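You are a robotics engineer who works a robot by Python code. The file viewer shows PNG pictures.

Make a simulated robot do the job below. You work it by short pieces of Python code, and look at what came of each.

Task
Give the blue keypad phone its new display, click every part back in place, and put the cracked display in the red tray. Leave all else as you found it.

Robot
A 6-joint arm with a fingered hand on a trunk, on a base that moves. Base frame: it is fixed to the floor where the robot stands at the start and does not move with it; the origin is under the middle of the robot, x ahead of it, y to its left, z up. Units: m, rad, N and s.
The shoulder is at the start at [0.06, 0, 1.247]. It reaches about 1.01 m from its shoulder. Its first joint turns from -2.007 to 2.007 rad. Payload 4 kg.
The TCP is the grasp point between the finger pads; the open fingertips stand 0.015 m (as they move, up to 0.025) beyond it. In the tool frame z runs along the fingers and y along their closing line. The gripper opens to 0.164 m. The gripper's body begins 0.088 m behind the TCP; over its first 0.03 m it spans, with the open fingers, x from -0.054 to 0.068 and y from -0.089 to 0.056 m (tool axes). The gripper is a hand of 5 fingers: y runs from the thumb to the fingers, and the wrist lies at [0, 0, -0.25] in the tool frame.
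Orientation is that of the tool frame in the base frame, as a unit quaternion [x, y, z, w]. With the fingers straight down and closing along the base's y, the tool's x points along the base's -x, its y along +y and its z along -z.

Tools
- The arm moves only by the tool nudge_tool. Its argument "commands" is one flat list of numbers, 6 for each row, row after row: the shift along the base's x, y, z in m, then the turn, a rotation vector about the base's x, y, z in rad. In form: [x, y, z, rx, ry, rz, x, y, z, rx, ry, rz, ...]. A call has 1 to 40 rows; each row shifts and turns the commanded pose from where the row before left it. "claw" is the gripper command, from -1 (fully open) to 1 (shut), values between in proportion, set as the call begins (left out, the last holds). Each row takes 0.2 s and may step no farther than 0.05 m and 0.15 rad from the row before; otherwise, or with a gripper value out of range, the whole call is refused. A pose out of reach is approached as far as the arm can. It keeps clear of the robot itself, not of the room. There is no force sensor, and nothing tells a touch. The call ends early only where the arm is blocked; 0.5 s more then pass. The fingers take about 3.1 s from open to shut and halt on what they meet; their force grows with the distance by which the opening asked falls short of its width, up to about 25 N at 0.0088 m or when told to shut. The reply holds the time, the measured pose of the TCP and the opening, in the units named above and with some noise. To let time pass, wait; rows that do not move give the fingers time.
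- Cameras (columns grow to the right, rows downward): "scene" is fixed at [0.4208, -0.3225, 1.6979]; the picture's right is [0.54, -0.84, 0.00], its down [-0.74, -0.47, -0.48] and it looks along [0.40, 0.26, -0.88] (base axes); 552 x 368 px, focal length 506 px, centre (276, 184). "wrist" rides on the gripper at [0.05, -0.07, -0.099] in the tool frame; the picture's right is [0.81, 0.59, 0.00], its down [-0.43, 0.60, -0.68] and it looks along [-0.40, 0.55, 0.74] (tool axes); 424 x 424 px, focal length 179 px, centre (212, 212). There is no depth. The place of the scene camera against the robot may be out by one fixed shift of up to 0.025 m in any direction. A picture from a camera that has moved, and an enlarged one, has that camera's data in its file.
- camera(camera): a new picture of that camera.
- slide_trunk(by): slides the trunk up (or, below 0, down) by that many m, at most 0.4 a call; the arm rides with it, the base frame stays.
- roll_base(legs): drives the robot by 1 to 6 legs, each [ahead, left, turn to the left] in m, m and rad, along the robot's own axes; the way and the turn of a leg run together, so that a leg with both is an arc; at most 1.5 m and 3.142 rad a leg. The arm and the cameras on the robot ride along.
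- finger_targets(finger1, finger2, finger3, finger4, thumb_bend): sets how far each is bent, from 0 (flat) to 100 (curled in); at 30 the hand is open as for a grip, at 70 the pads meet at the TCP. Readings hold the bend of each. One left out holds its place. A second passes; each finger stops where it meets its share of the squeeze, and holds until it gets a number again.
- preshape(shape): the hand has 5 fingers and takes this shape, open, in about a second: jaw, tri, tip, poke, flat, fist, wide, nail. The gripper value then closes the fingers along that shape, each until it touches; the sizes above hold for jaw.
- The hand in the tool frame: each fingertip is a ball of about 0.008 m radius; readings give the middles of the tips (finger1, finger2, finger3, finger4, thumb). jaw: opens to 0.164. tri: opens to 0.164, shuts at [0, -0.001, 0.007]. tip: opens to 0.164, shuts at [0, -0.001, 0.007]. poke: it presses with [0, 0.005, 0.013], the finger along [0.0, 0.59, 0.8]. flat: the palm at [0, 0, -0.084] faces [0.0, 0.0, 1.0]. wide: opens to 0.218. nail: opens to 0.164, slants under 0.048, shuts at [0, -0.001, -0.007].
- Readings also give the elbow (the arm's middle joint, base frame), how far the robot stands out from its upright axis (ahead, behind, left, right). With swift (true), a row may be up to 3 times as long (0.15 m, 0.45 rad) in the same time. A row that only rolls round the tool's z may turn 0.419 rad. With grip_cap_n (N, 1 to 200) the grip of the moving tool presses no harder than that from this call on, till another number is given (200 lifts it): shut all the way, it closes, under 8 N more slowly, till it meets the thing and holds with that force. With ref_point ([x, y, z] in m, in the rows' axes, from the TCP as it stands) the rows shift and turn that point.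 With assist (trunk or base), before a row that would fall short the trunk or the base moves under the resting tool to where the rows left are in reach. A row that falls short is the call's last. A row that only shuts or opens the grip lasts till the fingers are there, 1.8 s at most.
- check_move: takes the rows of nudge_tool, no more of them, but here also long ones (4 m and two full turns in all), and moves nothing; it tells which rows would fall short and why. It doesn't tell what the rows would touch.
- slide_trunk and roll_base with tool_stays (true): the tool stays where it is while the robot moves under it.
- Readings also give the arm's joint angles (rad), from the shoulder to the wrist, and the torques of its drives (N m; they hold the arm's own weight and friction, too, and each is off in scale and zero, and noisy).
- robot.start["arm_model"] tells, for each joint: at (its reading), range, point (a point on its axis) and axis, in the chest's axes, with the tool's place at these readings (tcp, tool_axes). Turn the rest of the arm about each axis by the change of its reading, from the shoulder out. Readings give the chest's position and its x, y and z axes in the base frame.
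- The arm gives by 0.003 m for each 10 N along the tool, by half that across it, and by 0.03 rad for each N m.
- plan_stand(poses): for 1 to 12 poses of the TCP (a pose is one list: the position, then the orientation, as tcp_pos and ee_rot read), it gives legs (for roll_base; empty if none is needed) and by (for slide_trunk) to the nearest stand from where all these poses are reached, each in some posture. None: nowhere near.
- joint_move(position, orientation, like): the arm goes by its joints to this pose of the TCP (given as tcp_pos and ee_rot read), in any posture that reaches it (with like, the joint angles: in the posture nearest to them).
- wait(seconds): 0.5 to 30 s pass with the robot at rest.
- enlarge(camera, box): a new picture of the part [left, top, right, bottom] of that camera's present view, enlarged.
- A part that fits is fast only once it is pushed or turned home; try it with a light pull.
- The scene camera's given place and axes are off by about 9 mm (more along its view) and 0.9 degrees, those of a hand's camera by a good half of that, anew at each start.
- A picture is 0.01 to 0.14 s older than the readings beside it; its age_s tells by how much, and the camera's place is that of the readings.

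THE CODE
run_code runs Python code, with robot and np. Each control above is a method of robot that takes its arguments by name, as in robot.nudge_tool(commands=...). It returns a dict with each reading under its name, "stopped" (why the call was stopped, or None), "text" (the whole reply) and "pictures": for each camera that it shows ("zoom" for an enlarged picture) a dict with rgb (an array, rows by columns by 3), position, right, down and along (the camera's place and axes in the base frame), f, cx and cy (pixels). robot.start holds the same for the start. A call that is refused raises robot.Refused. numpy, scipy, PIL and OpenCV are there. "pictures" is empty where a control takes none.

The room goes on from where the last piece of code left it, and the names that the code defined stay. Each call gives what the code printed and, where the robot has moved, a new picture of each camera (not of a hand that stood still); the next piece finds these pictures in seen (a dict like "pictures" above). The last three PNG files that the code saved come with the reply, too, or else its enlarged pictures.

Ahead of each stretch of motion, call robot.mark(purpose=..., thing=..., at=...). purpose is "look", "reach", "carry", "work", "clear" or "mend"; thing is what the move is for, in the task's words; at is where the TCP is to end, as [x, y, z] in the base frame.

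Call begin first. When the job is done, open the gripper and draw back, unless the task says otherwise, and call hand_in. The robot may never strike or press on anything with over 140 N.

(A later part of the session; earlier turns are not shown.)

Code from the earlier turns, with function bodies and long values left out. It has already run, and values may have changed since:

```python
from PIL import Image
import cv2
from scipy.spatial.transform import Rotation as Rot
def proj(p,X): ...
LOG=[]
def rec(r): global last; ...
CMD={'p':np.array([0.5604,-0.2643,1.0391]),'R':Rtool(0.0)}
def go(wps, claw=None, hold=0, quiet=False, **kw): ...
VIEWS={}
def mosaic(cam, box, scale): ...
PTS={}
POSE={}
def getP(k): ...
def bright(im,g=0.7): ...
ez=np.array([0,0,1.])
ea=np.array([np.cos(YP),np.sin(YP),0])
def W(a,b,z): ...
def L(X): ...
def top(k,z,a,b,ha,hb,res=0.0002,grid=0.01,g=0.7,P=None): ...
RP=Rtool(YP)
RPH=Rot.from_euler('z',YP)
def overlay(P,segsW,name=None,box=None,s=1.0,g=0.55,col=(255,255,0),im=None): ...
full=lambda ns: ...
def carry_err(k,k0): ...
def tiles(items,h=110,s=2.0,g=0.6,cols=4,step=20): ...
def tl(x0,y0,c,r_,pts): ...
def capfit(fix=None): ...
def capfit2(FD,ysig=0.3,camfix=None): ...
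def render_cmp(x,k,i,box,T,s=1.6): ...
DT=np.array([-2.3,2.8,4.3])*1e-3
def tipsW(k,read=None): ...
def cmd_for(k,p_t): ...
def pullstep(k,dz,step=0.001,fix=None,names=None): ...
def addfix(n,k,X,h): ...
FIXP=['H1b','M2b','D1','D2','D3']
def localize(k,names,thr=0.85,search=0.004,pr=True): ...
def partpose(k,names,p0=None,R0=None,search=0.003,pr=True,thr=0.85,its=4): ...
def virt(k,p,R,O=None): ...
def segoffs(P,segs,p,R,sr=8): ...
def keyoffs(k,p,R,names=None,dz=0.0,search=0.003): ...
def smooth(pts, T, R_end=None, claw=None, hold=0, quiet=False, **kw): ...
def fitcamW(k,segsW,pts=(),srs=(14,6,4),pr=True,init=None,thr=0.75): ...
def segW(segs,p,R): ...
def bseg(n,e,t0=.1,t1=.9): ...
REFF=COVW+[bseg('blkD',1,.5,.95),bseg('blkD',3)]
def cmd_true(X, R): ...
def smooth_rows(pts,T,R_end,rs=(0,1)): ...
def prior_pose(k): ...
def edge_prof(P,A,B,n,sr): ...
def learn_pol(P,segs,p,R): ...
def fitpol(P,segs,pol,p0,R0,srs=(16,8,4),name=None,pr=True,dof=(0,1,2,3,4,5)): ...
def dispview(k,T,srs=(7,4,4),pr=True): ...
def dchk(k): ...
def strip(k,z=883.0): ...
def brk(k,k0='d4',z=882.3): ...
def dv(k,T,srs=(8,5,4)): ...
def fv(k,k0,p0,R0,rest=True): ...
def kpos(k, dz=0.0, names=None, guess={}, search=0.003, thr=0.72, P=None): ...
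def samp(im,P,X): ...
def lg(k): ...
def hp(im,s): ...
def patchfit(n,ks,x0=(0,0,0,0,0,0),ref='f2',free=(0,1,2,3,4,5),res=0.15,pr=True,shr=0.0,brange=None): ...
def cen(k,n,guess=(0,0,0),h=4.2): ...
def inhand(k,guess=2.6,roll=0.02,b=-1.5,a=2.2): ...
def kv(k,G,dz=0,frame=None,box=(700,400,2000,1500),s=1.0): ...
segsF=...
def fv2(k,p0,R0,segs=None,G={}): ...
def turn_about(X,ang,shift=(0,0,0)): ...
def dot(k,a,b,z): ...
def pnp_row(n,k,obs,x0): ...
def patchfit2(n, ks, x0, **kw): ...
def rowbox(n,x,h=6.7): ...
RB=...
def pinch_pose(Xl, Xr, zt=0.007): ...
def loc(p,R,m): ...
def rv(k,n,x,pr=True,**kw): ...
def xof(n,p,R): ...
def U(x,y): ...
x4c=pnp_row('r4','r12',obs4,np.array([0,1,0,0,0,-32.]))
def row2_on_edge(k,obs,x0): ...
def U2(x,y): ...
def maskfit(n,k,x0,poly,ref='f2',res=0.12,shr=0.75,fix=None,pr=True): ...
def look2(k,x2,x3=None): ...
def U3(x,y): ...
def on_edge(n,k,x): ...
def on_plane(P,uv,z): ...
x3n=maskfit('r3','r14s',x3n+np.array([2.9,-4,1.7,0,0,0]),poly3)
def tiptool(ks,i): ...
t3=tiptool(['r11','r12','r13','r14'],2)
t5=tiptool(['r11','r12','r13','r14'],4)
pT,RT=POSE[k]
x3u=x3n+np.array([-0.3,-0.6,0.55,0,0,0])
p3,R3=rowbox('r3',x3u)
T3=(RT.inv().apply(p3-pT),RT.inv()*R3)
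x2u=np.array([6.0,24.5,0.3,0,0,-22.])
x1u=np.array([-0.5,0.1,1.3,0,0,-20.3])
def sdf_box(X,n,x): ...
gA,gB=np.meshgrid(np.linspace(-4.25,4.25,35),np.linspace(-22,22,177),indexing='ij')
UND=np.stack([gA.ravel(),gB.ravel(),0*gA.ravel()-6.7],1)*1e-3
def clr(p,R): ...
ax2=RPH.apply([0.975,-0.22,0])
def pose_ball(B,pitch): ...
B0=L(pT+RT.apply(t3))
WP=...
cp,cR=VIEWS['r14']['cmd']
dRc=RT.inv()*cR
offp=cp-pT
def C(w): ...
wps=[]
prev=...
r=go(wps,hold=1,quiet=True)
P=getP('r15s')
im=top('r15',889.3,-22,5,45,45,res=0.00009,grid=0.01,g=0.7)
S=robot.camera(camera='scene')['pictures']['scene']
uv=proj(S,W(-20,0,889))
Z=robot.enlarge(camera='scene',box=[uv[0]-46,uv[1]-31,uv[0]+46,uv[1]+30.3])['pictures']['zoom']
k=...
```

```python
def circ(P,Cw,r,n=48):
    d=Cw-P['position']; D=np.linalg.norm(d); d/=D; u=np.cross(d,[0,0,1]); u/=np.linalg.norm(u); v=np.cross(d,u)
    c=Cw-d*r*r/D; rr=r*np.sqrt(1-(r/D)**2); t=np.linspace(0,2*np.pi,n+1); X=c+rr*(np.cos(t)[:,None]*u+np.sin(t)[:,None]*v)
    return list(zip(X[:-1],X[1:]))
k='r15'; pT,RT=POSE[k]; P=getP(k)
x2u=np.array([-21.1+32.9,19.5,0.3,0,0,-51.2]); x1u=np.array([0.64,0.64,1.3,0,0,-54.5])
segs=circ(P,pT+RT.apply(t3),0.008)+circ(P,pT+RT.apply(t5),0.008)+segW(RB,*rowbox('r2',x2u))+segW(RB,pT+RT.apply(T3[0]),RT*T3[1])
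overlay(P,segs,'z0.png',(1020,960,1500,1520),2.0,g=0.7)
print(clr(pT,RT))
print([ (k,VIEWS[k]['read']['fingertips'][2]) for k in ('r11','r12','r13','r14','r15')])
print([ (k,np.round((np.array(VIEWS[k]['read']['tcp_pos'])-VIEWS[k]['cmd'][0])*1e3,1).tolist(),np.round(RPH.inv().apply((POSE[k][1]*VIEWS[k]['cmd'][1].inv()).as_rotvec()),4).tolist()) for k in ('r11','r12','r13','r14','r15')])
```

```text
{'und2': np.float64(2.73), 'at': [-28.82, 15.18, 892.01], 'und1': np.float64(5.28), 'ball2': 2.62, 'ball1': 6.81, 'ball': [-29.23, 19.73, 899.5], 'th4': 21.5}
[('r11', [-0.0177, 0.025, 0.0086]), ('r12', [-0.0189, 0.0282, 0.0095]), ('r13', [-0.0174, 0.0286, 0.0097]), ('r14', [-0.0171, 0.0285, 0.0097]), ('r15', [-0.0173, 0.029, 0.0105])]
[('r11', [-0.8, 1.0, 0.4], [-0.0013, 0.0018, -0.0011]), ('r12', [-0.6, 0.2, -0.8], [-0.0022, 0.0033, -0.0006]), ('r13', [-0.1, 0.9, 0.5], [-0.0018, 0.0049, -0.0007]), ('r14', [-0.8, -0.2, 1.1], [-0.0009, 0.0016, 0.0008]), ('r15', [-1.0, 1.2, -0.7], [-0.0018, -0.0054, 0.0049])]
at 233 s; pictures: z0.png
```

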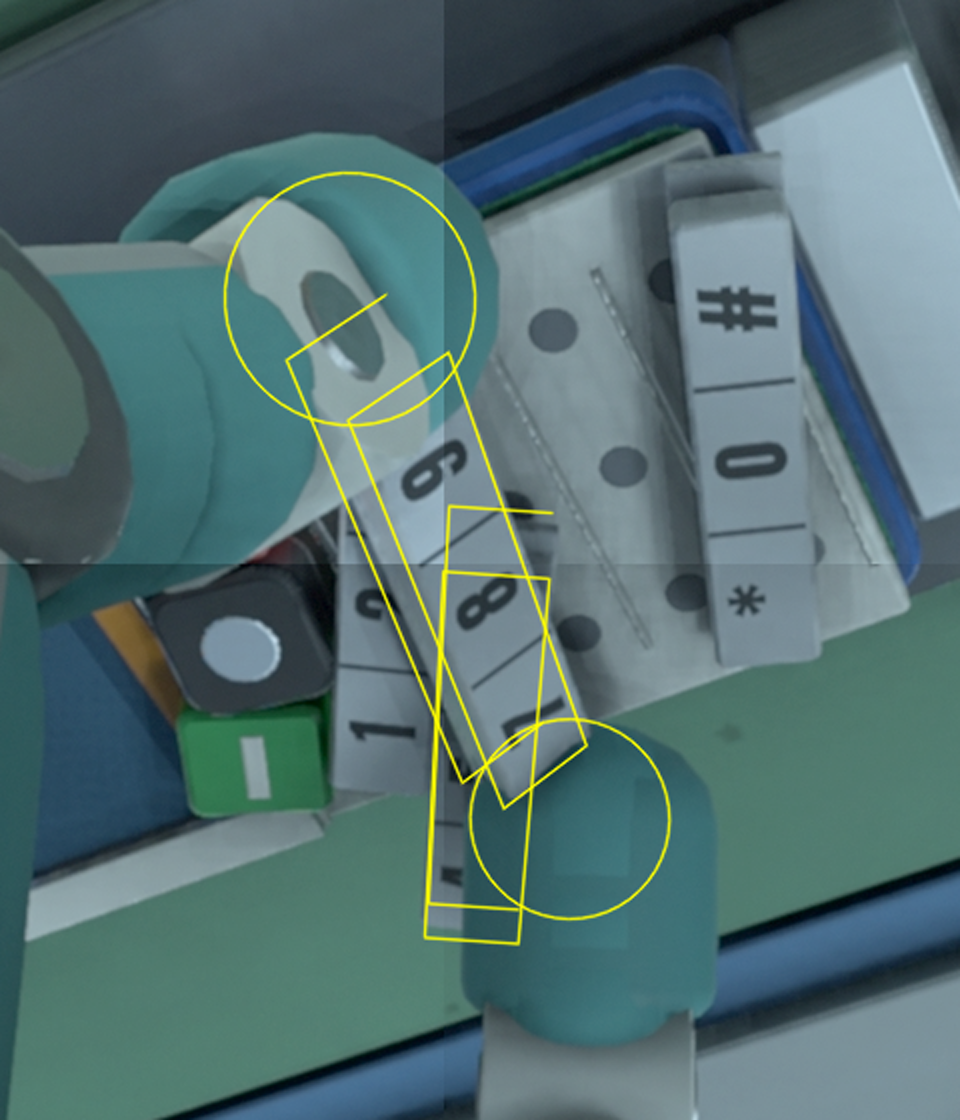

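```python
k='r15'; pT,RT=POSE[k]
poly3=[U3(*p) for p in [(700,215),(775,185),(785,135),(845,90),(1060,700),(935,820)]]
x3n=maskfit('r3','r15s',xof('r3',pT+RT.apply(T3[0]),RT*T3[1]),poly3)
p3,R3=rowbox('r3',x3n); cam=getP(k)['position']; p3=cam+(p3-cam)*0.994
T3n=(RT.inv().apply(p3-pT),RT.inv()*R3); print(T3[0]*1e3,T3n[0]*1e3,(T3n[1]*T3[1].inv()).as_rotvec()); T3=T3n
Rrow=RPH*Rot.from_rotvec([0,-0.36,0]); Rt=Rrow*T3[1].inv(); print('tool rot',RPH.inv().apply((Rt*RP.inv()).as_rotvec()))
low=Rrow.apply(np.array([-4.25,0,-6.7])*1e-3)
def park_pose(h): 
    prow=W(30,0,885+h)-low; return prow-Rt.apply(T3[0])
pp=park_pose(3.5)
print('tips',[L(pp+Rt.apply(np.array(t)+DT)).tolist() for t in LOG[-1]['fingertips']])
off=RPH.apply(np.array([0.8,-0.8,0.3])*1e-3)
robot.mark(purpose='mend',thing='key row 7-8-9',at=[float(v) for v in pp])
up=CMD['p']+ez*0.006
go([(up,None,0.003)],quiet=True)
r=smooth([up+ez*0.007+ea*0.01,pp+off+ez*0.009-ea*0.012,pp+off],2.6,R_end=Rt,hold=1,quiet=True); print(r['stopped'])
look2('r16',None)
k='r16'; pT,RT=POSE[k]; p3,R3=pT+RT.apply(T3[0]),RT*T3[1]; print('row',L(p3),(RPH.inv()*R3).as_euler('ZXY'),'low',L(p3+R3.apply(np.array([-4.25,0,-6.7])*1e-3)))
im=top('r16',889.3,-10,0,60,40,res=0.00012,grid=0.01,g=0.7); Image.fromarray(im).save('z1.png')
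```

```text
r3 r15s [  9.33  -3.96  13.54 -21.12 -59.81 -11.79] rms 0.115 15326
[-11.54636309   6.68528863  13.46664743] [-11.16046311   7.14334365  13.35377697] [ 0.00060241  0.01928758 -0.0214964 ]
tool rot [0.06805616 0.2544716  0.3474693 ]
tips [[-59.7, -79.57, 939.8], [-49.83, 45.54, 924.63], [30.82, 26.08, 895.59], [144.1, -2.53, 886.5], [31.99, -25.89, 896.97]]
None
r16 t 237.2 tcp [ 26.36  -9.21 907.43] [-1.7   2.44 -3.87] ['H1b', 'D2', 'H1'] [0.0, 26.0, 57.0, 0.0, 66.0]
[[ 31.55  27.04 892.04]
 [ 31.2  -24.25 893.43]]
row [ 30.73   1.64 892.7 ] [ 0.00380991 -0.00100122 -0.36390454] low [ 29.14   1.63 884.93]
at 237 s; pictures: scene, wrist, z0.png, z1.png
```

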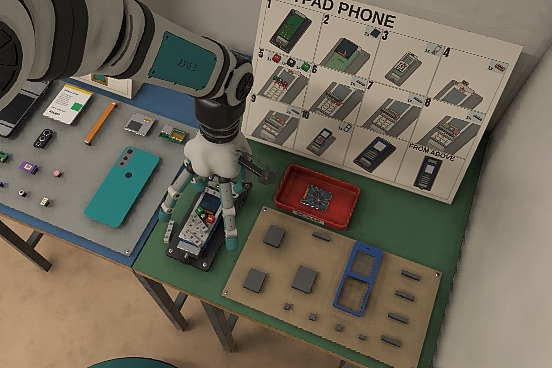

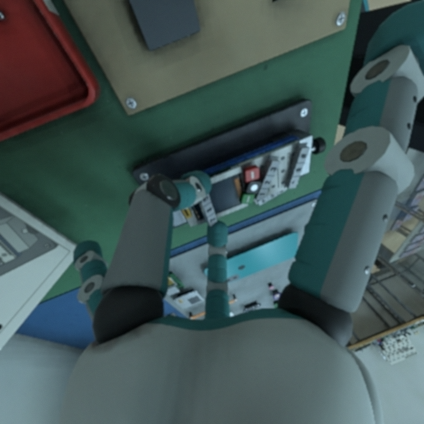

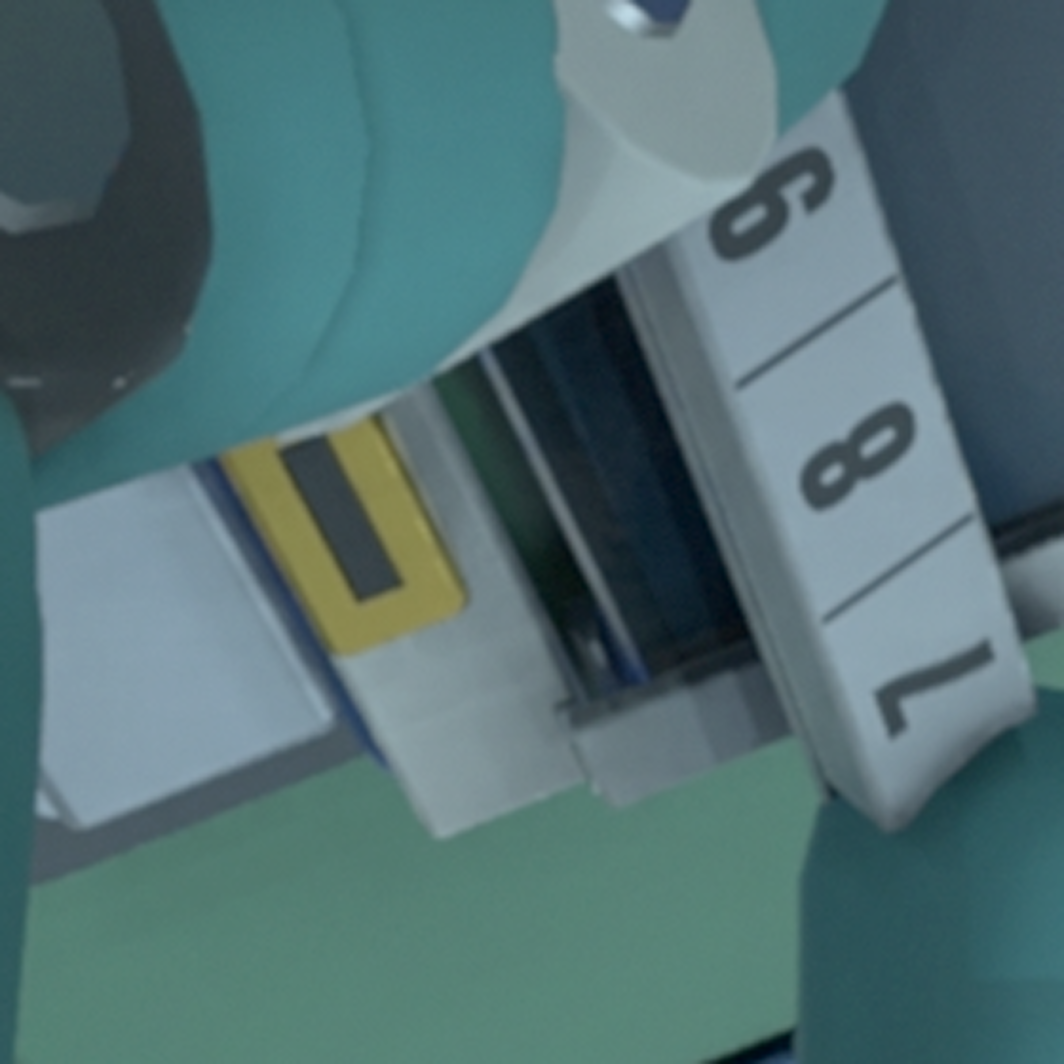

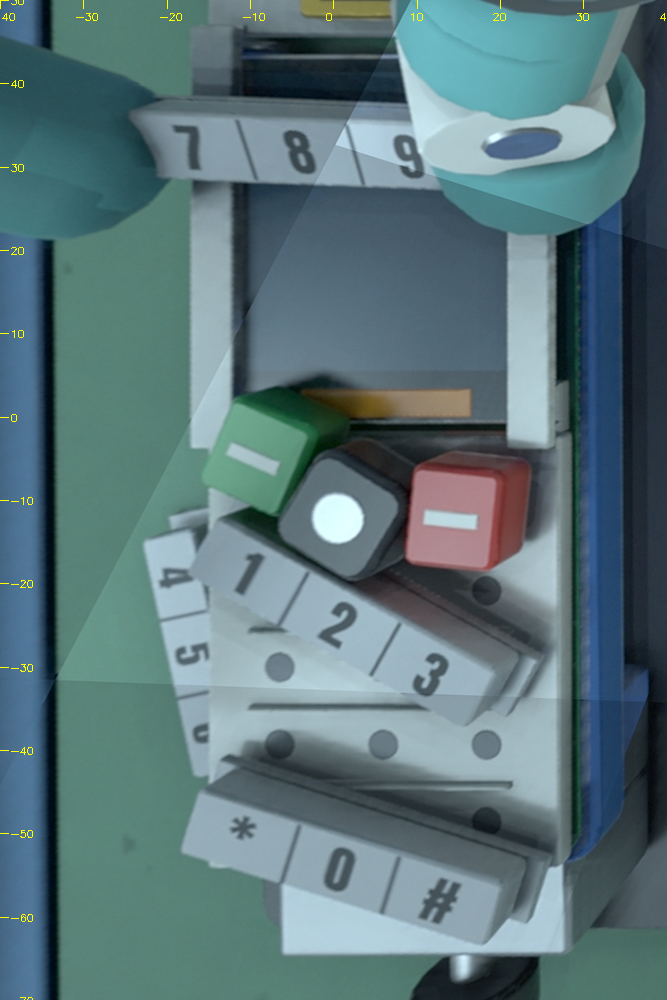

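```python
r=VIEWS['r16']['read']; print('read-cmd',np.round(RPH.inv().apply(np.array(r['tcp_pos'])-CMD['p'])*1e3,1), r['joint torques'], r['chest position'],VIEWS['r15']['read']['chest position'])
print(FIXP, {n:L(PTS[n]).tolist() for n in FIXP+['H1','H2','M2','M1'] if n in PTS})
print(list(PTS))
localize('r16',FIXP+['H1','H2','M2','M1'],thr=0.7)
P=getP('r16')
segs=segW(segsF,W(0,0,885),RPH) if 'segsF' in globals() else []
im=overlay(P,segs,'z0.png',(700,600,2000,1500),0.85,g=0.7)
S=robot.camera(camera='scene')['pictures']['scene']
uv=proj(S,W(-20,20,875))
Z=robot.enlarge(camera='scene',box=[uv[0]-46,uv[1]-31,uv[0]+46,uv[1]+30.3])['pictures']['zoom']
Image.fromarray(cv2.resize(bright(Z['rgb'],0.7),None,fx=2,fy=2,interpolation=cv2.INTER_CUBIC)).save('z1.png')
```

```text
read-cmd [-0.9  1.1 -1.3] [-0.26, -23.23, -0.69, -6.56, -0.18, 0.38, 0.2] [0.1603, 0.0011, 1.2464] [0.1595, 0.0012, 1.2457]
['H1b', 'M2b', 'D1', 'D2', 'D3'] {'H1b': [-79.53, -33.45, 856.44], 'M2b': [58.83, -87.25, 851.27], 'D1': [-2.82, -109.12, 859.51], 'D2': [31.82, -109.12, 859.51], 'D3': [31.82, -137.86, 859.51], 'H1': [-79.53, -33.42, 856.44], 'H2': [-79.63, 32.8, 856.44], 'M2': [58.83, -87.25, 851.27], 'M1': [-108.58, -87.18, 851.28]}
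['H1', 'H2', 'H3', 'M1', 'crack', 'red', 'green', 'black', 'Dnr', 'Dfr', 'Dfl', 'Dnl', 'M2', 'M3', 'k3', 'k2', 'k1', 'k6', 'k5', 'k9', 'k8', 'k7', 'kh', 'k0', 'ks', 'slot', 'Wfr', 'Wnl', 'Kfr', 'Knr', 'H1b', 'M2b', 'D1', 'D2', 'D3', 'Mc', 'ear', 'p11', 'p12', 'p13', 'p21', 'p22', 'p23', 'p31', 'p32', 'p33', 'p41', 'p42', 'p43', 'p51', 'p52', 'p53']
r16 H1b:0.98 H1:0.92 M1:0.78
r16 tcp [ 29.46 -11.46 911.51] -cmd [1.33 0.45 0.21] rot [0.0655 0.2517 0.3471] res {'H1b': [-0.2, -0.1], 'H1': [-0.2, 0.0], 'M1': [0.3, 0.1]}
at 237 s; pictures: z0.png, z1.png
```

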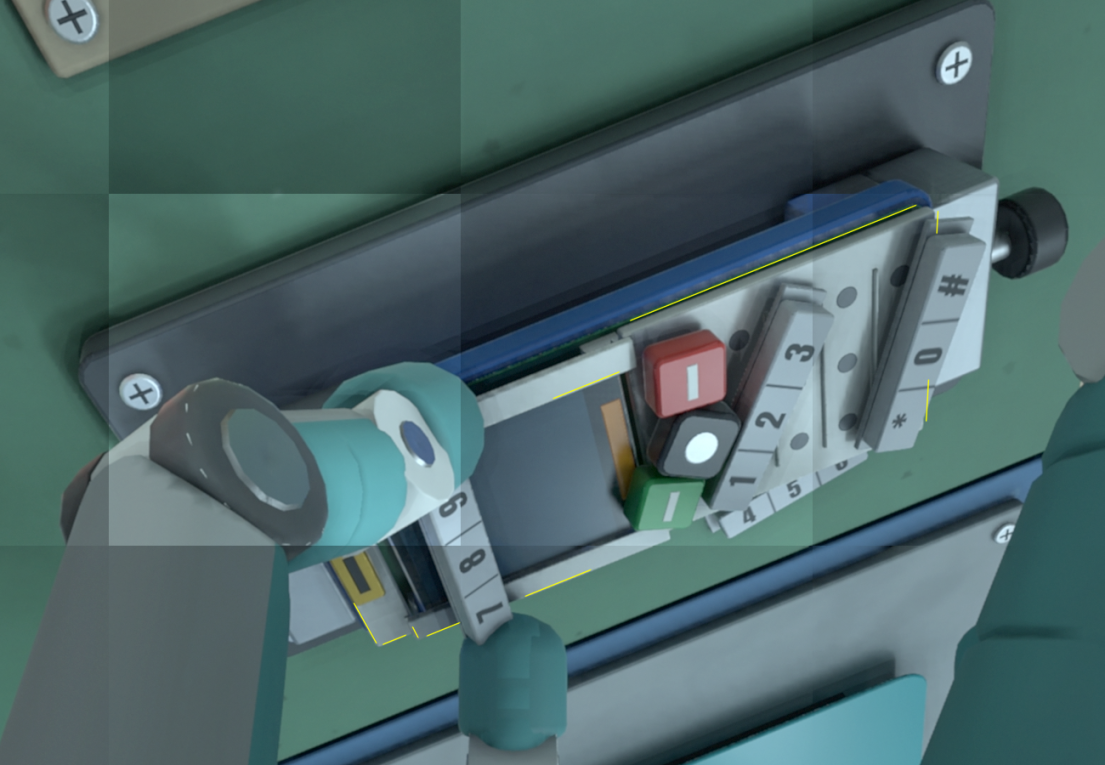

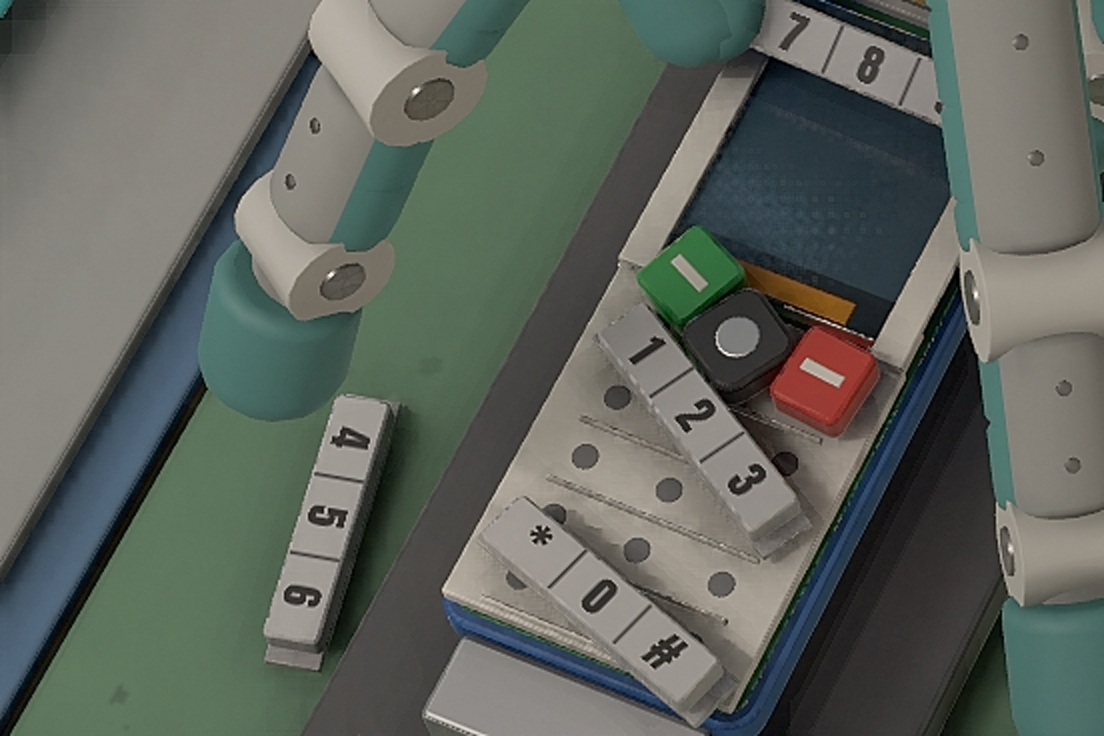

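```python
fitcamW('r16',segW(segsF,W(0,0,885),RPH),['H1','M1','H1b','M2','H3'],init=POSE['r16'])
pT,RT=POSE['r16']; p3,R3=pT+RT.apply(T3[0]),RT*T3[1]; print('row',L(p3),'low',L(p3+R3.apply(np.array([-4.25,0,-6.7])*1e-3)))
print({n:L(PTS[n]).tolist() for n in ['Dnr','Dfr','Dfl','Dnl','ear','slot','crack','red','green','black']})
Pm=mosaic('scene',(240,0,530,210),6)
# rectify the poster
src=np.float32([[265-240,-22],[523-240,44],[449-240,202],[240-240,139]])*6
dst=np.float32([[0,0],[1500,0],[1500,1050],[0,1050]])
im=cv2.warpPerspective(Pm['rgb'],cv2.getPerspectiveTransform(src,dst),(1500,1050),flags=cv2.INTER_CUBIC)
Image.fromarray(im).save('z0.png')
```

```text
r16 n 60 ['H1', 'M1', 'H1b', 'H3'] med 0.43 tcp [ 28.36 -12.37 912.23] -cmd [ 0.43 -0.65  0.92] [0.0623 0.2379 0.3391]
row [ 33.06  -1.61 897.53] low [ 31.57  -1.63 889.73]
{'Dnr': [-95.75, -142.37, 862.56], 'Dfr': [-48.72, -142.27, 860.98], 'Dfl': [-48.88, -103.0, 860.65], 'Dnl': [-95.88, -103.29, 861.62], 'ear': [54.84, -0.37, 885.92], 'slot': [54.59, -0.15, 887.58], 'crack': [28.48, -3.12, 882.99], 'red': [-10.23, -14.19, 889.1], 'green': [-10.14, 13.99, 889.1], 'black': [-10.3, -0.01, 889.21]}
at 237 s; pictures: z0.png
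```

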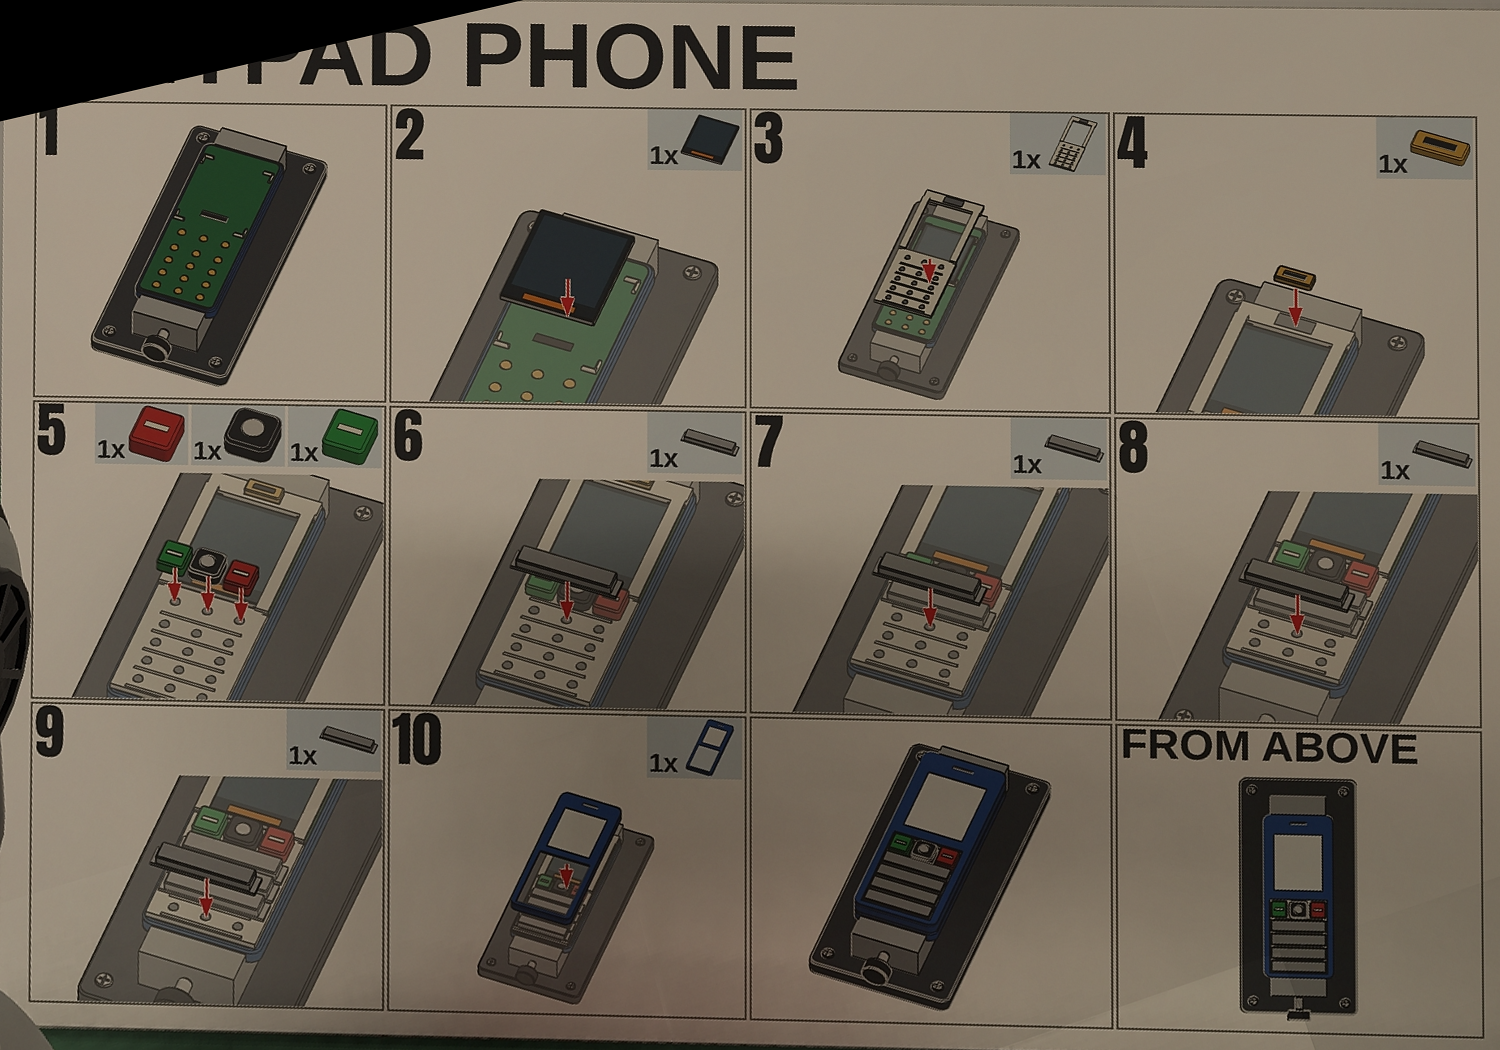

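```python
print(list(VIEWS))
for k in VIEWS:
    if k.endswith('s') and k[:-1] in VIEWS: continue
    try:
        P=getP(k); X=W(2.5,0,883); 
        if (X-P['position'])@P['along']<0.03: continue
        u=proj(P,X); H,W_=P['rgb'].shape[:2]
        if not(50<u[0]<W_-50 and 50<u[1]<H-50): continue
        c=P['rgb'][int(u[1])-2:int(u[1])+3,int(u[0])-2:int(u[0])+3].reshape(-1,3).mean(0)
        if c[0]-c[2]>15: print(k,VIEWS[k]['read']['clock'],k in POSE,np.round(strip(k),3))
    except Exception as e: print(k,'err',e)
```

```text
['v0', 'v1', 'v2', 'v3', 'g1', 'g2', 'g3', 'c1', 'c2', 'c3', 'c4', 'f1', 'f2', 'f3', 'f4', 'f5', 'f6', 'f7', 'f8', 'f9', 'f10', 'f11', 'f12', 'f13', 'd1', 'd2', 'd3', 'd4', 'd5', 'd6', 't1', 't2', 'n1', 'n2', 'n3', 'n4', 'n5', 'n6', 'n7', 'n8', 'n9', 'n10', 'n11', 'n12', 'n13', 'n14', 'n15', 'n16', 'n17', 'n18', 'n19', 'n20', 'n21', 'n22', 'n23', 'n24', 'n25', 'n26', 'n27', 'n28', 'n29', 'n30', 'n31', 'n32', 'n33', 'n34', 'n35', 'n36', 'n37', 'n38', 'n39', 'n40', 'n41', 'n42', 'n43', 'n44', 'n45', 'n46', 'n47', 'n48', 'n49', 'n50', 'n51', 'n52', 'n53', 'n54', 'n55', 'n56', 'n57', 'f14', 'f15', 'f16', 'f17', 'f18', 'f19', 'f20', 'r1', 'r2', 'r3', 'r4', 'r5', 'r6', 'r7', 'r8', 'r9', 'r10', 'r11', 'r12', 'r12s', 'r13', 'r13s', 'r14', 'r14s', 'r15', 'r15s', 'r16', 'r16s']
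g3 20.1 True [-0.093 22.267  4.478 -0.02 ]
f1 30.1 True [-0.029 22.312  4.362 -0.005]
f2 31.0 True [-0.062 22.186  4.315 -0.003]
f3 33.7 True [-0.039 22.145  4.313 -0.002]
f4 35.2 True [-0.035 22.215  4.314 -0.002]
f5 39.3 True [-0.043 22.176  4.317 -0.003]
f6 40.5 True [-0.05  22.168  4.304 -0.002]
f7 41.6 True [-0.046 22.17   4.31  -0.002]
f8 42.7 True [ 0.009 22.177  4.415 -0.   ]
f9 43.8 True [-0.024 22.128  4.208 -0.002]
f10 44.8 True [-0.018 22.137  4.193 -0.003]
d1 55.4 True [ 0.187 22.603  4.346 -0.01 ]
d2 56.8 True [-0.018 22.207  4.241 -0.003]
d3 58.3 True [-0.109 22.146  4.229 -0.   ]
d4 59.2 True [ 0.106 22.143  4.191 -0.   ]
d5 60.5 True [-0.385 22.139  4.257 -0.001]
d6 62.0 True [-0.149 22.248  4.206  0.014]
n5 83.6 True [ 0.017 22.556  5.241 -0.041]
n6 84.2 True [ 0.099 22.638  4.85   0.004]
n7 85.3 True [ 0.112 22.363  4.799 -0.001]
n8 86.1 True [-0.277 22.304  4.534 -0.002]
n9 87.1 True [ 0.342 22.163  4.069 -0.004]
n10 89.5 True [ 0.077 22.191  4.074 -0.003]
n11 91.2 True [ 0.042 22.132  4.135 -0.003]
n12 95.5 True [ 0.039 22.179  4.153 -0.004]
n13 96.6 True [-0.364 22.16   4.104 -0.002]
n14 97.7 True [ 0.454 22.479  4.84  -0.003]
n15 99.9 True [-0.343 22.163  4.556 -0.002]
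n17 105.3 True [ 0.579 21.304  4.928  0.006]
n18 106.8 True [-0.009 22.176  3.984  0.003]
n19 108.5 True [ 0.045 22.136  4.074  0.005]
n20 109.6 True [ 0.061 22.474  4.097 -0.001]
n21 110.9 True [-0.091 22.198  4.018  0.004]
n22 115.7 True [-0.112 22.166  4.099  0.003]
n23 117.9 True [-0.044 22.22   4.091  0.002]
n24 119.2 True [-0.045 22.182  4.093  0.003]
n25 120.6 True [ 0.415 22.326  4.166 -0.004]
n26 121.5 True [ 0.779 22.384  4.46  -0.003]
n27 123.1 True [ 0.345 22.185  4.373 -0.003]
n28 124.9 True [ 0.201 22.206  4.325  0.001]
n37 137.1 True [-0.032 22.444  4.807 -0.022]
n38 137.9 True [-0.039 22.807  4.508  0.004]
n39 138.4 True [ 0.397 21.404  5.127  0.004]
n40 139.3 True [ 0.639 22.779  4.339  0.001]
n41 140.0 True [ 0.758 22.556  4.939 -0.005]
n42 141.6 True [ 0.245 22.169  4.381 -0.011]
n43 145.0 True [ 0.286 22.22   4.351 -0.013]
n44 146.6 True [ 0.143 22.144  4.373 -0.011]
n45 148.1 True [ 0.073 22.156  4.406 -0.009]
n46 149.8 True [ 0.189 22.181  4.415 -0.011]
n47 152.5 True [ 0.21  22.183  4.437 -0.01 ]
n48 154.7 True [ 0.356 22.179  4.365 -0.002]
n49 155.8 True [ 0.354 22.191  4.368 -0.002]
n50 159.5 True [-0.19  22.488  4.369  0.002]
n52 162.2 True [ 0.083 22.181  5.432  0.001]
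n53 162.9 True [ 0.413 22.472  4.443  0.002]
n54 164.6 True [-0.33  22.189  3.99  -0.002]
n55 169.3 True [-0.355 22.181  4.064 -0.002]
n56 171.2 True [-0.362 22.161  4.173 -0.002]
n57 173.6 True [-0.311 22.176  4.121 -0.003]
f17 185.7 True [-0.31  22.17   4.244 -0.001]
f18 186.6 True [-0.362 22.178  4.147 -0.002]
f19 187.4 True [-0.386 22.175  4.193 -0.003]
f20 188.9 True [-0.325 22.168  4.251 -0.001]
r1 193.5 True [-0.253 22.191  4.216  0.003]
r2 197.7 True [-0.155 22.157  4.284  0.001]
r3 199.2 True [-0.206 22.143  4.185  0.   ]
r4 199.2 True [-0.221 22.146  4.183  0.   ]
r5 211.1 True [-0.378 22.109  4.151 -0.004]
r6 212.5 True [-0.278 22.199  4.128 -0.005]
r7 214.5 True [-0.348 22.203  4.262 -0.004]
r8 218.2 True [-0.182 22.19   3.912 -0.046]
r9 221.5 True [-0.367 22.094  3.945 -0.002]
r10 223.0 True [-0.35  22.011  4.593  0.082]
r15 233.4 True [ 0.419 21.76   4.513  0.019]
r16 237.2 True [-0.813 22.309  3.479 -0.008]
at 237 s; pictures: none, as the robot has not moved
```

```python
tgt=CMD['p']+RPH.apply(np.array([0.0,0.6,-3.7])*1e-3)
robot.mark(purpose='mend',thing='key row 7-8-9',at=[float(v) for v in tgt])
r=smooth([tgt],0.8,hold=0,quiet=True)
r=rec(robot.finger_targets(finger3=50,thumb_bend=56)); print(r['bend'],r['fingertips'])
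look2('r17',None)
fitcamW('r17',segW(segsF,W(0,0,885),RPH),['H1','M1','H1b','M2','H3'],init=carry_err('r17','r16'))
overlay(getP('r17'),segW(segsF,W(0,0,885),RPH),'z0.png',(900,800,1700,1500),1.35,g=0.7)
```

```text
[0.0, 26.0, 54.0, 0.0, 62.0] [[0.1118, -0.0356, -0.0112], [0.0561, 0.0769, 0.0037], [-0.0234, 0.0317, 0.0093], [-0.1125, -0.036, -0.0106], [0.0003, -0.0273, 0.0077]]
r17 t 239.4 tcp [ 26.91  -8.81 903.99] [-1.15  2.24 -3.62] ['H1b', 'D2', 'H1'] [0.0, 26.0, 54.0, 0.0, 62.0]
[[ 35.4   32.73 888.57]
 [ 33.78 -30.84 889.3 ]]
r17 n 54 ['H1', 'M1', 'H1b'] med 0.63 tcp [ 29.5  -11.6  907.81] -cmd [ 1.51 -0.28  0.21] [0.0708 0.2477 0.3441]
at 239 s; pictures: scene, wrist, z0.png
```

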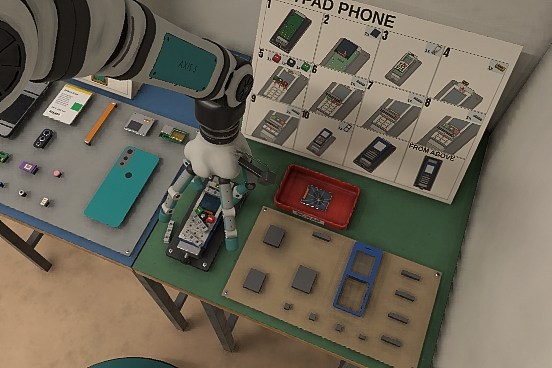

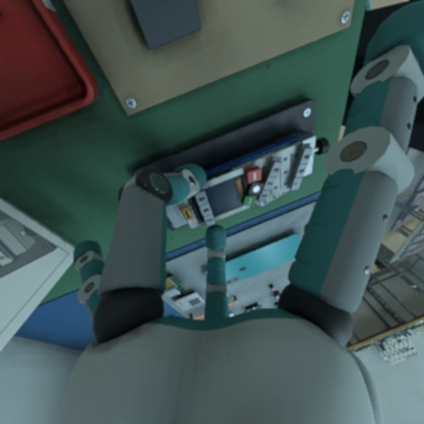

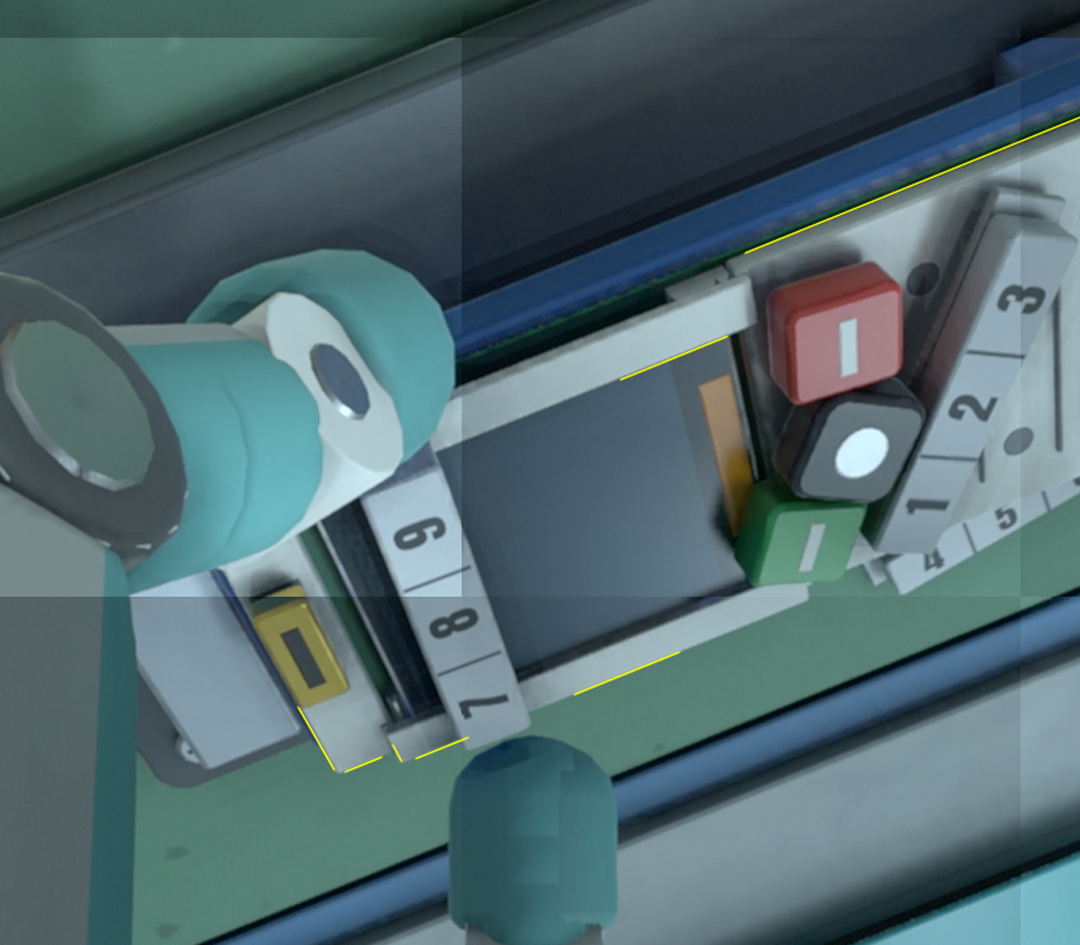

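```python
print(len(REFF),len(segsF)); print([[L(a).tolist(),L(b).tolist()] for a,b in REFF]); print([np.round(s,1).tolist() for s in segsF])
im1=top('f2',889.1,-10.2,0,10,23,res=0.00004,grid=0.005,g=0.8); im2=top('r17',890.3,-10.2,0,15,23,res=0.00004,grid=0.005,g=0.8)
Image.fromarray(np.vstack([im1,im2])).save('z0.png')
```

```text
13 9
[[[-57.99, -258.45, 867.47], [-35.99, -258.48, 867.47]], [[26.01, -258.64, 867.48], [50.01, -258.68, 867.48]], [[-65.47, -301.59, 867.44], [-65.42, -265.59, 867.47]], [[-59.99, -262.97, 867.47], [-8.99, -263.05, 867.47]], [[-62.15, -301.59, 867.45], [-62.09, -265.59, 867.47]], [[-7.57, -301.67, 867.45], [-7.52, -265.67, 867.47]], [[2.0, -266.06, 867.47], [40.0, -266.12, 867.47]], [[15.95, -301.27, 867.45], [39.95, -301.3, 867.45]], [[41.97, -298.75, 867.46], [42.01, -268.75, 867.47]], [[-33.99, -258.53, 867.47], [26.01, -258.62, 867.48]], [[57.13, -301.77, 867.46], [57.17, -273.77, 867.47]], [[14.5, -109.12, 859.51], [30.09, -109.12, 859.51]], [[31.82, -134.99, 859.51], [31.82, -111.99, 859.51]]]
[[[14.0, 22.8, 0.0], [28.0, 22.8, 0.0]], [[42.0, 22.8, 0.0], [49.0, 22.8, 0.0]], [[0.0, -17.8, 0.0], [12.0, -17.8, 0.0]], [[59.0, 10.0, -2.7], [59.0, 22.0, -2.7]], [[53.0, 23.0, -2.7], [58.0, 23.0, -2.7]], [[-57.0, -23.1, -5.2], [-5.0, -23.1, -5.2]], [[-59.4, -22.0, -2.7], [-59.4, -18.0, -2.7]], [[-59.4, 12.0, -2.7], [-59.4, 22.0, -2.7]], [[50.7, 19.0, 0.0], [50.7, 22.3, 0.0]]]
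at 239 s; pictures: z0.png
```

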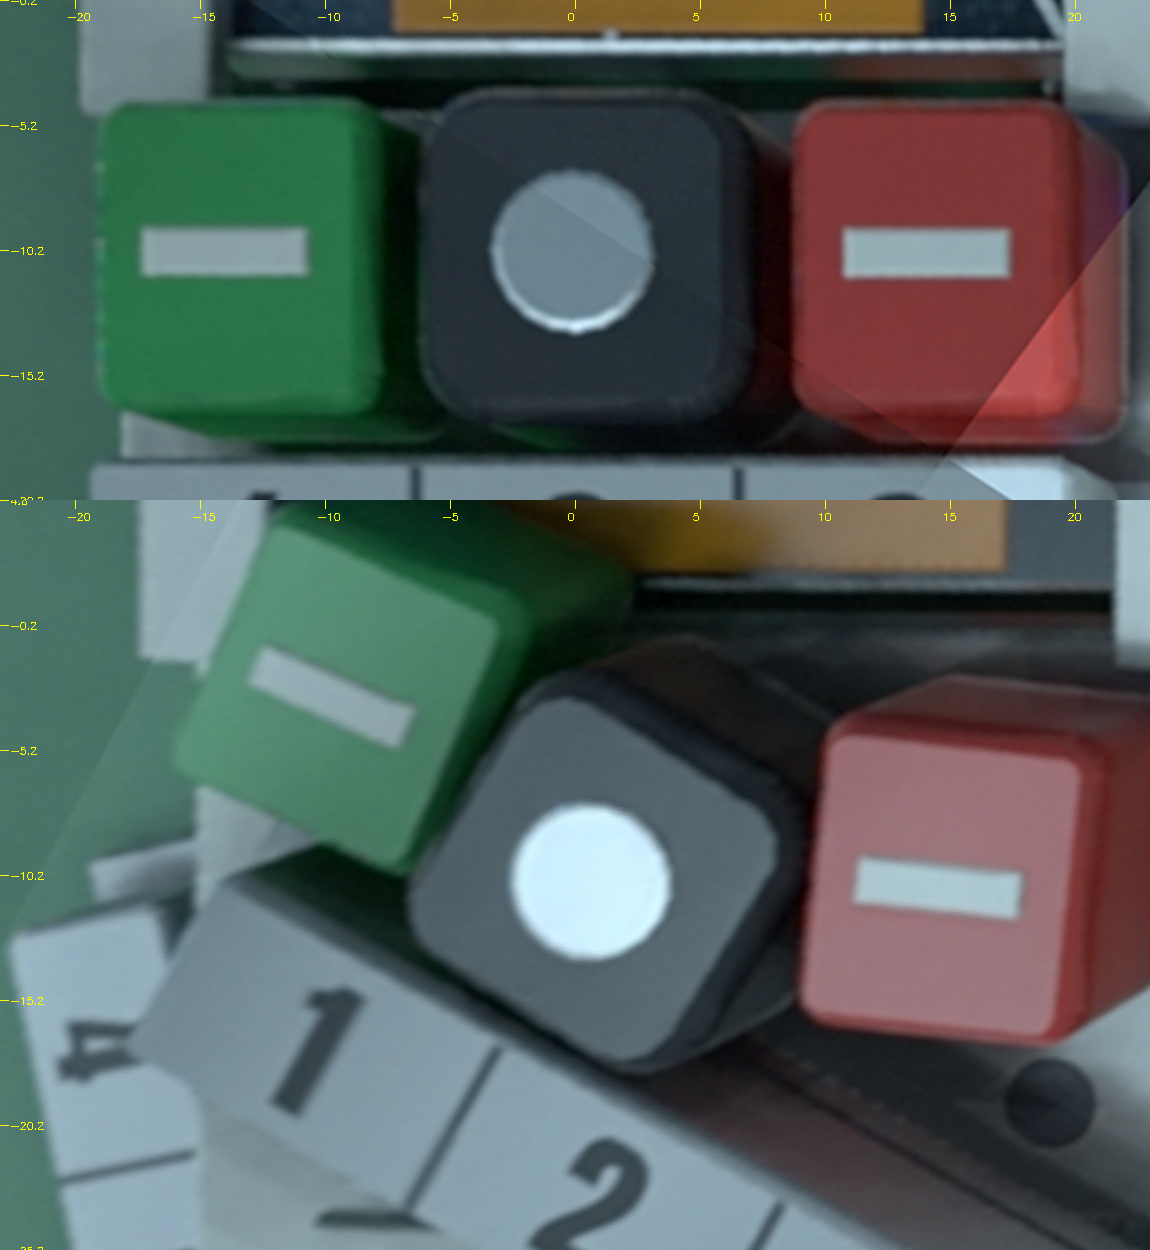

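```python
for k in ['n10','n11','n12','n22','n23','n44','n45','n46','n47','n48','n49','n55','n56','n57','f17','f18','f19','f20','r1','r2','r3','r4','r5']:
    r=VIEWS[k]['read']; print(k,r['clock'],r['bend'],np.round(np.array(r['fingertips'])*1e3,0).tolist(),L(POSE[k][0]).tolist(),np.round(RPH.inv().apply((POSE[k][1]*RP.inv()).as_rotvec()),2))
ims=[cv2.resize(bright(VIEWS[k]['rgb'],0.7),(520,390),interpolation=cv2.INTER_AREA) for k in ['n11','n45','n56','f20','r1','r3']]
Image.fromarray(np.vstack([np.hstack(ims[:3]),np.hstack(ims[3:])])).save('z0.png')
```

```text
n10 89.5 [1.0, 71.0, 70.0, 4.0, 58.0] [[110.0, -35.0, -8.0], [12.0, 15.0, -7.0], [-12.0, 16.0, -7.0], [-110.0, -36.0, -8.0], [0.0, -20.0, -7.0]] [22.29, -1.49, 891.13] [-0.01 -0.   -0.  ]
n11 91.2 [0.0, 71.0, 71.0, 0.0, 58.0] [[111.0, -36.0, -9.0], [11.0, 16.0, -8.0], [-11.0, 16.0, -7.0], [-111.0, -36.0, -9.0], [-0.0, -20.0, -8.0]] [22.84, -1.23, 887.05] [ 0.  0. -0.]
n12 95.5 [0.0, 62.0, 62.0, 0.0, 52.0] [[111.0, -36.0, -9.0], [19.0, 27.0, -7.0], [-19.0, 26.0, -7.0], [-111.0, -36.0, -9.0], [-0.0, -32.0, -7.0]] [21.13, 0.61, 885.8] [ 0.  0. -0.]
n22 115.7 [0.0, 71.0, 71.0, 8.0, 58.0] [[112.0, -37.0, -11.0], [11.0, 15.0, -10.0], [-11.0, 14.0, -9.0], [-108.0, -35.0, -7.0], [0.0, -18.0, -9.0]] [22.3, 0.81, 886.52] [-0. -0. -0.]
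n23 117.9 [0.0, 61.0, 61.0, 8.0, 51.0] [[112.0, -37.0, -11.0], [20.0, 27.0, -6.0], [-20.0, 27.0, -6.0], [-108.0, -35.0, -7.0], [-0.0, -34.0, -6.0]] [21.58, -1.7, 904.97] [-0.  0. -0.]
n44 146.6 [8.0, 74.0, 74.0, 9.0, 61.0] [[109.0, -36.0, -8.0], [8.0, 12.0, -11.0], [-7.0, 11.0, -11.0], [-109.0, -35.0, -7.0], [-0.0, -13.0, -10.0]] [21.37, -0.73, 885.29] [-0.  0.  0.]
n45 148.1 [17.0, 75.0, 76.0, 25.0, 100.0] [[99.0, -32.0, 2.0], [7.0, 8.0, -13.0], [-8.0, 8.0, -13.0], [-92.0, -30.0, 4.0], [0.0, -11.0, -13.0]] [21.94, -0.93, 882.2] [-0. -0.  0.]
n46 149.8 [8.0, 72.0, 72.0, 0.0, 60.0] [[109.0, -34.0, -7.0], [10.0, 12.0, -9.0], [-9.0, 13.0, -7.0], [-112.0, -36.0, -11.0], [1.0, -16.0, -8.0]] [21.06, -0.58, 889.76] [-0.  0.  0.]
n47 152.5 [8.0, 62.0, 63.0, 0.0, 52.0] [[109.0, -34.0, -7.0], [19.0, 27.0, -7.0], [-19.0, 26.0, -6.0], [-113.0, -37.0, -11.0], [0.0, -33.0, -7.0]] [21.8, 3.41, 885.66] [-0.  0.  0.]
n48 154.7 [9.0, 64.0, 64.0, 0.0, 52.0] [[108.0, -36.0, -7.0], [17.0, 24.0, -8.0], [-17.0, 25.0, -7.0], [-111.0, -36.0, -9.0], [0.0, -31.0, -6.0]] [21.75, 3.34, 885.72] [-0. -0.  0.]
n49 155.8 [8.0, 62.0, 61.0, 0.0, 51.0] [[109.0, -34.0, -7.0], [19.0, 27.0, -6.0], [-19.0, 27.0, -5.0], [-111.0, -36.0, -9.0], [-0.0, -33.0, -6.0]] [21.77, 3.41, 885.8] [-0.  0.  0.]
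n55 169.3 [8.0, 71.0, 71.0, 2.0, 59.0] [[109.0, -35.0, -7.0], [11.0, 15.0, -8.0], [-11.0, 15.0, -7.0], [-110.0, -35.0, -8.0], [0.0, -19.0, -8.0]] [21.7, -0.6, 887.49] [-0. -0. -0.]
n56 171.2 [8.0, 71.0, 71.0, 2.0, 59.0] [[109.0, -35.0, -7.0], [11.0, 15.0, -8.0], [-11.0, 15.0, -7.0], [-110.0, -35.0, -8.0], [0.0, -19.0, -8.0]] [22.0, -0.74, 887.23] [-0. -0.  0.]
n57 173.6 [8.0, 62.0, 61.0, 2.0, 52.0] [[109.0, -35.0, -7.0], [19.0, 26.0, -7.0], [-20.0, 27.0, -6.0], [-110.0, -35.0, -8.0], [-0.0, -33.0, -5.0]] [21.3, -2.65, 904.35] [-0.  0.  0.]
f17 185.7 [10.0, 64.0, 64.0, 13.0, 52.0] [[109.0, -35.0, -8.0], [17.0, 23.0, -7.0], [-18.0, 24.0, -7.0], [-104.0, -34.0, -3.0], [0.0, -30.0, -7.0]] [20.72, 0.89, 895.7] [ 0.    0.01 -0.01]
f18 186.6 [10.0, 64.0, 64.0, 13.0, 52.0] [[109.0, -35.0, -8.0], [17.0, 23.0, -7.0], [-18.0, 24.0, -7.0], [-104.0, -34.0, -3.0], [0.0, -30.0, -7.0]] [20.13, 1.14, 891.26] [ 0.    0.01 -0.01]
f19 187.4 [10.0, 64.0, 64.0, 13.0, 52.0] [[109.0, -35.0, -8.0], [17.0, 23.0, -7.0], [-18.0, 24.0, -7.0], [-104.0, -34.0, -3.0], [0.0, -30.0, -7.0]] [21.07, 0.88, 889.49] [ 0.    0.01 -0.01]
f20 188.9 [0.0, 60.0, 60.0, 8.0, 51.0] [[112.0, -36.0, -10.0], [20.0, 28.0, -5.0], [-20.0, 28.0, -5.0], [-109.0, -36.0, -8.0], [0.0, -34.0, -5.0]] [21.69, 1.03, 888.86] [ 0.    0.01 -0.01]
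r1 193.5 [0.0, 52.0, 52.0, 0.0, 32.0] [[112.0, -37.0, -11.0], [24.0, 34.0, 12.0], [-25.0, 34.0, 12.0], [-113.0, -36.0, -11.0], [0.0, -91.0, 6.0]] [-40.0, 30.61, 920.03] [-0.    0.01 -0.  ]
r2 197.7 [0.0, 66.0, 66.0, 0.0, 32.0] [[112.0, -37.0, -11.0], [10.0, 13.0, 7.0], [-9.0, 14.0, 7.0], [-113.0, -36.0, -11.0], [0.0, -91.0, 6.0]] [-41.23, 16.68, 901.26] [-0.    0.01  0.  ]
r3 199.2 [0.0, 66.0, 66.0, 0.0, 32.0] [[112.0, -37.0, -11.0], [9.0, 13.0, 7.0], [-9.0, 14.0, 7.0], [-113.0, -36.0, -11.0], [0.0, -91.0, 6.0]] [-39.84, 13.4, 900.17] [-0.    0.01  0.  ]
r4 199.2 [0.0, 66.0, 66.0, 0.0, 32.0] [[112.0, -37.0, -11.0], [9.0, 13.0, 7.0], [-9.0, 14.0, 7.0], [-113.0, -36.0, -11.0], [0.0, -91.0, 6.0]] [-39.83, 13.39, 900.17] [-0.    0.01  0.  ]
r5 211.1 [0.0, 63.0, 63.0, 0.0, 63.0] [[112.0, -36.0, -10.0], [13.0, 18.0, 6.0], [-13.0, 18.0, 7.0], [-112.0, -36.0, -11.0], [-0.0, -22.0, 7.0]] [17.13, -0.8, 908.74] [-0.    0.01 -0.  ]
at 239 s; pictures: z0.png
```

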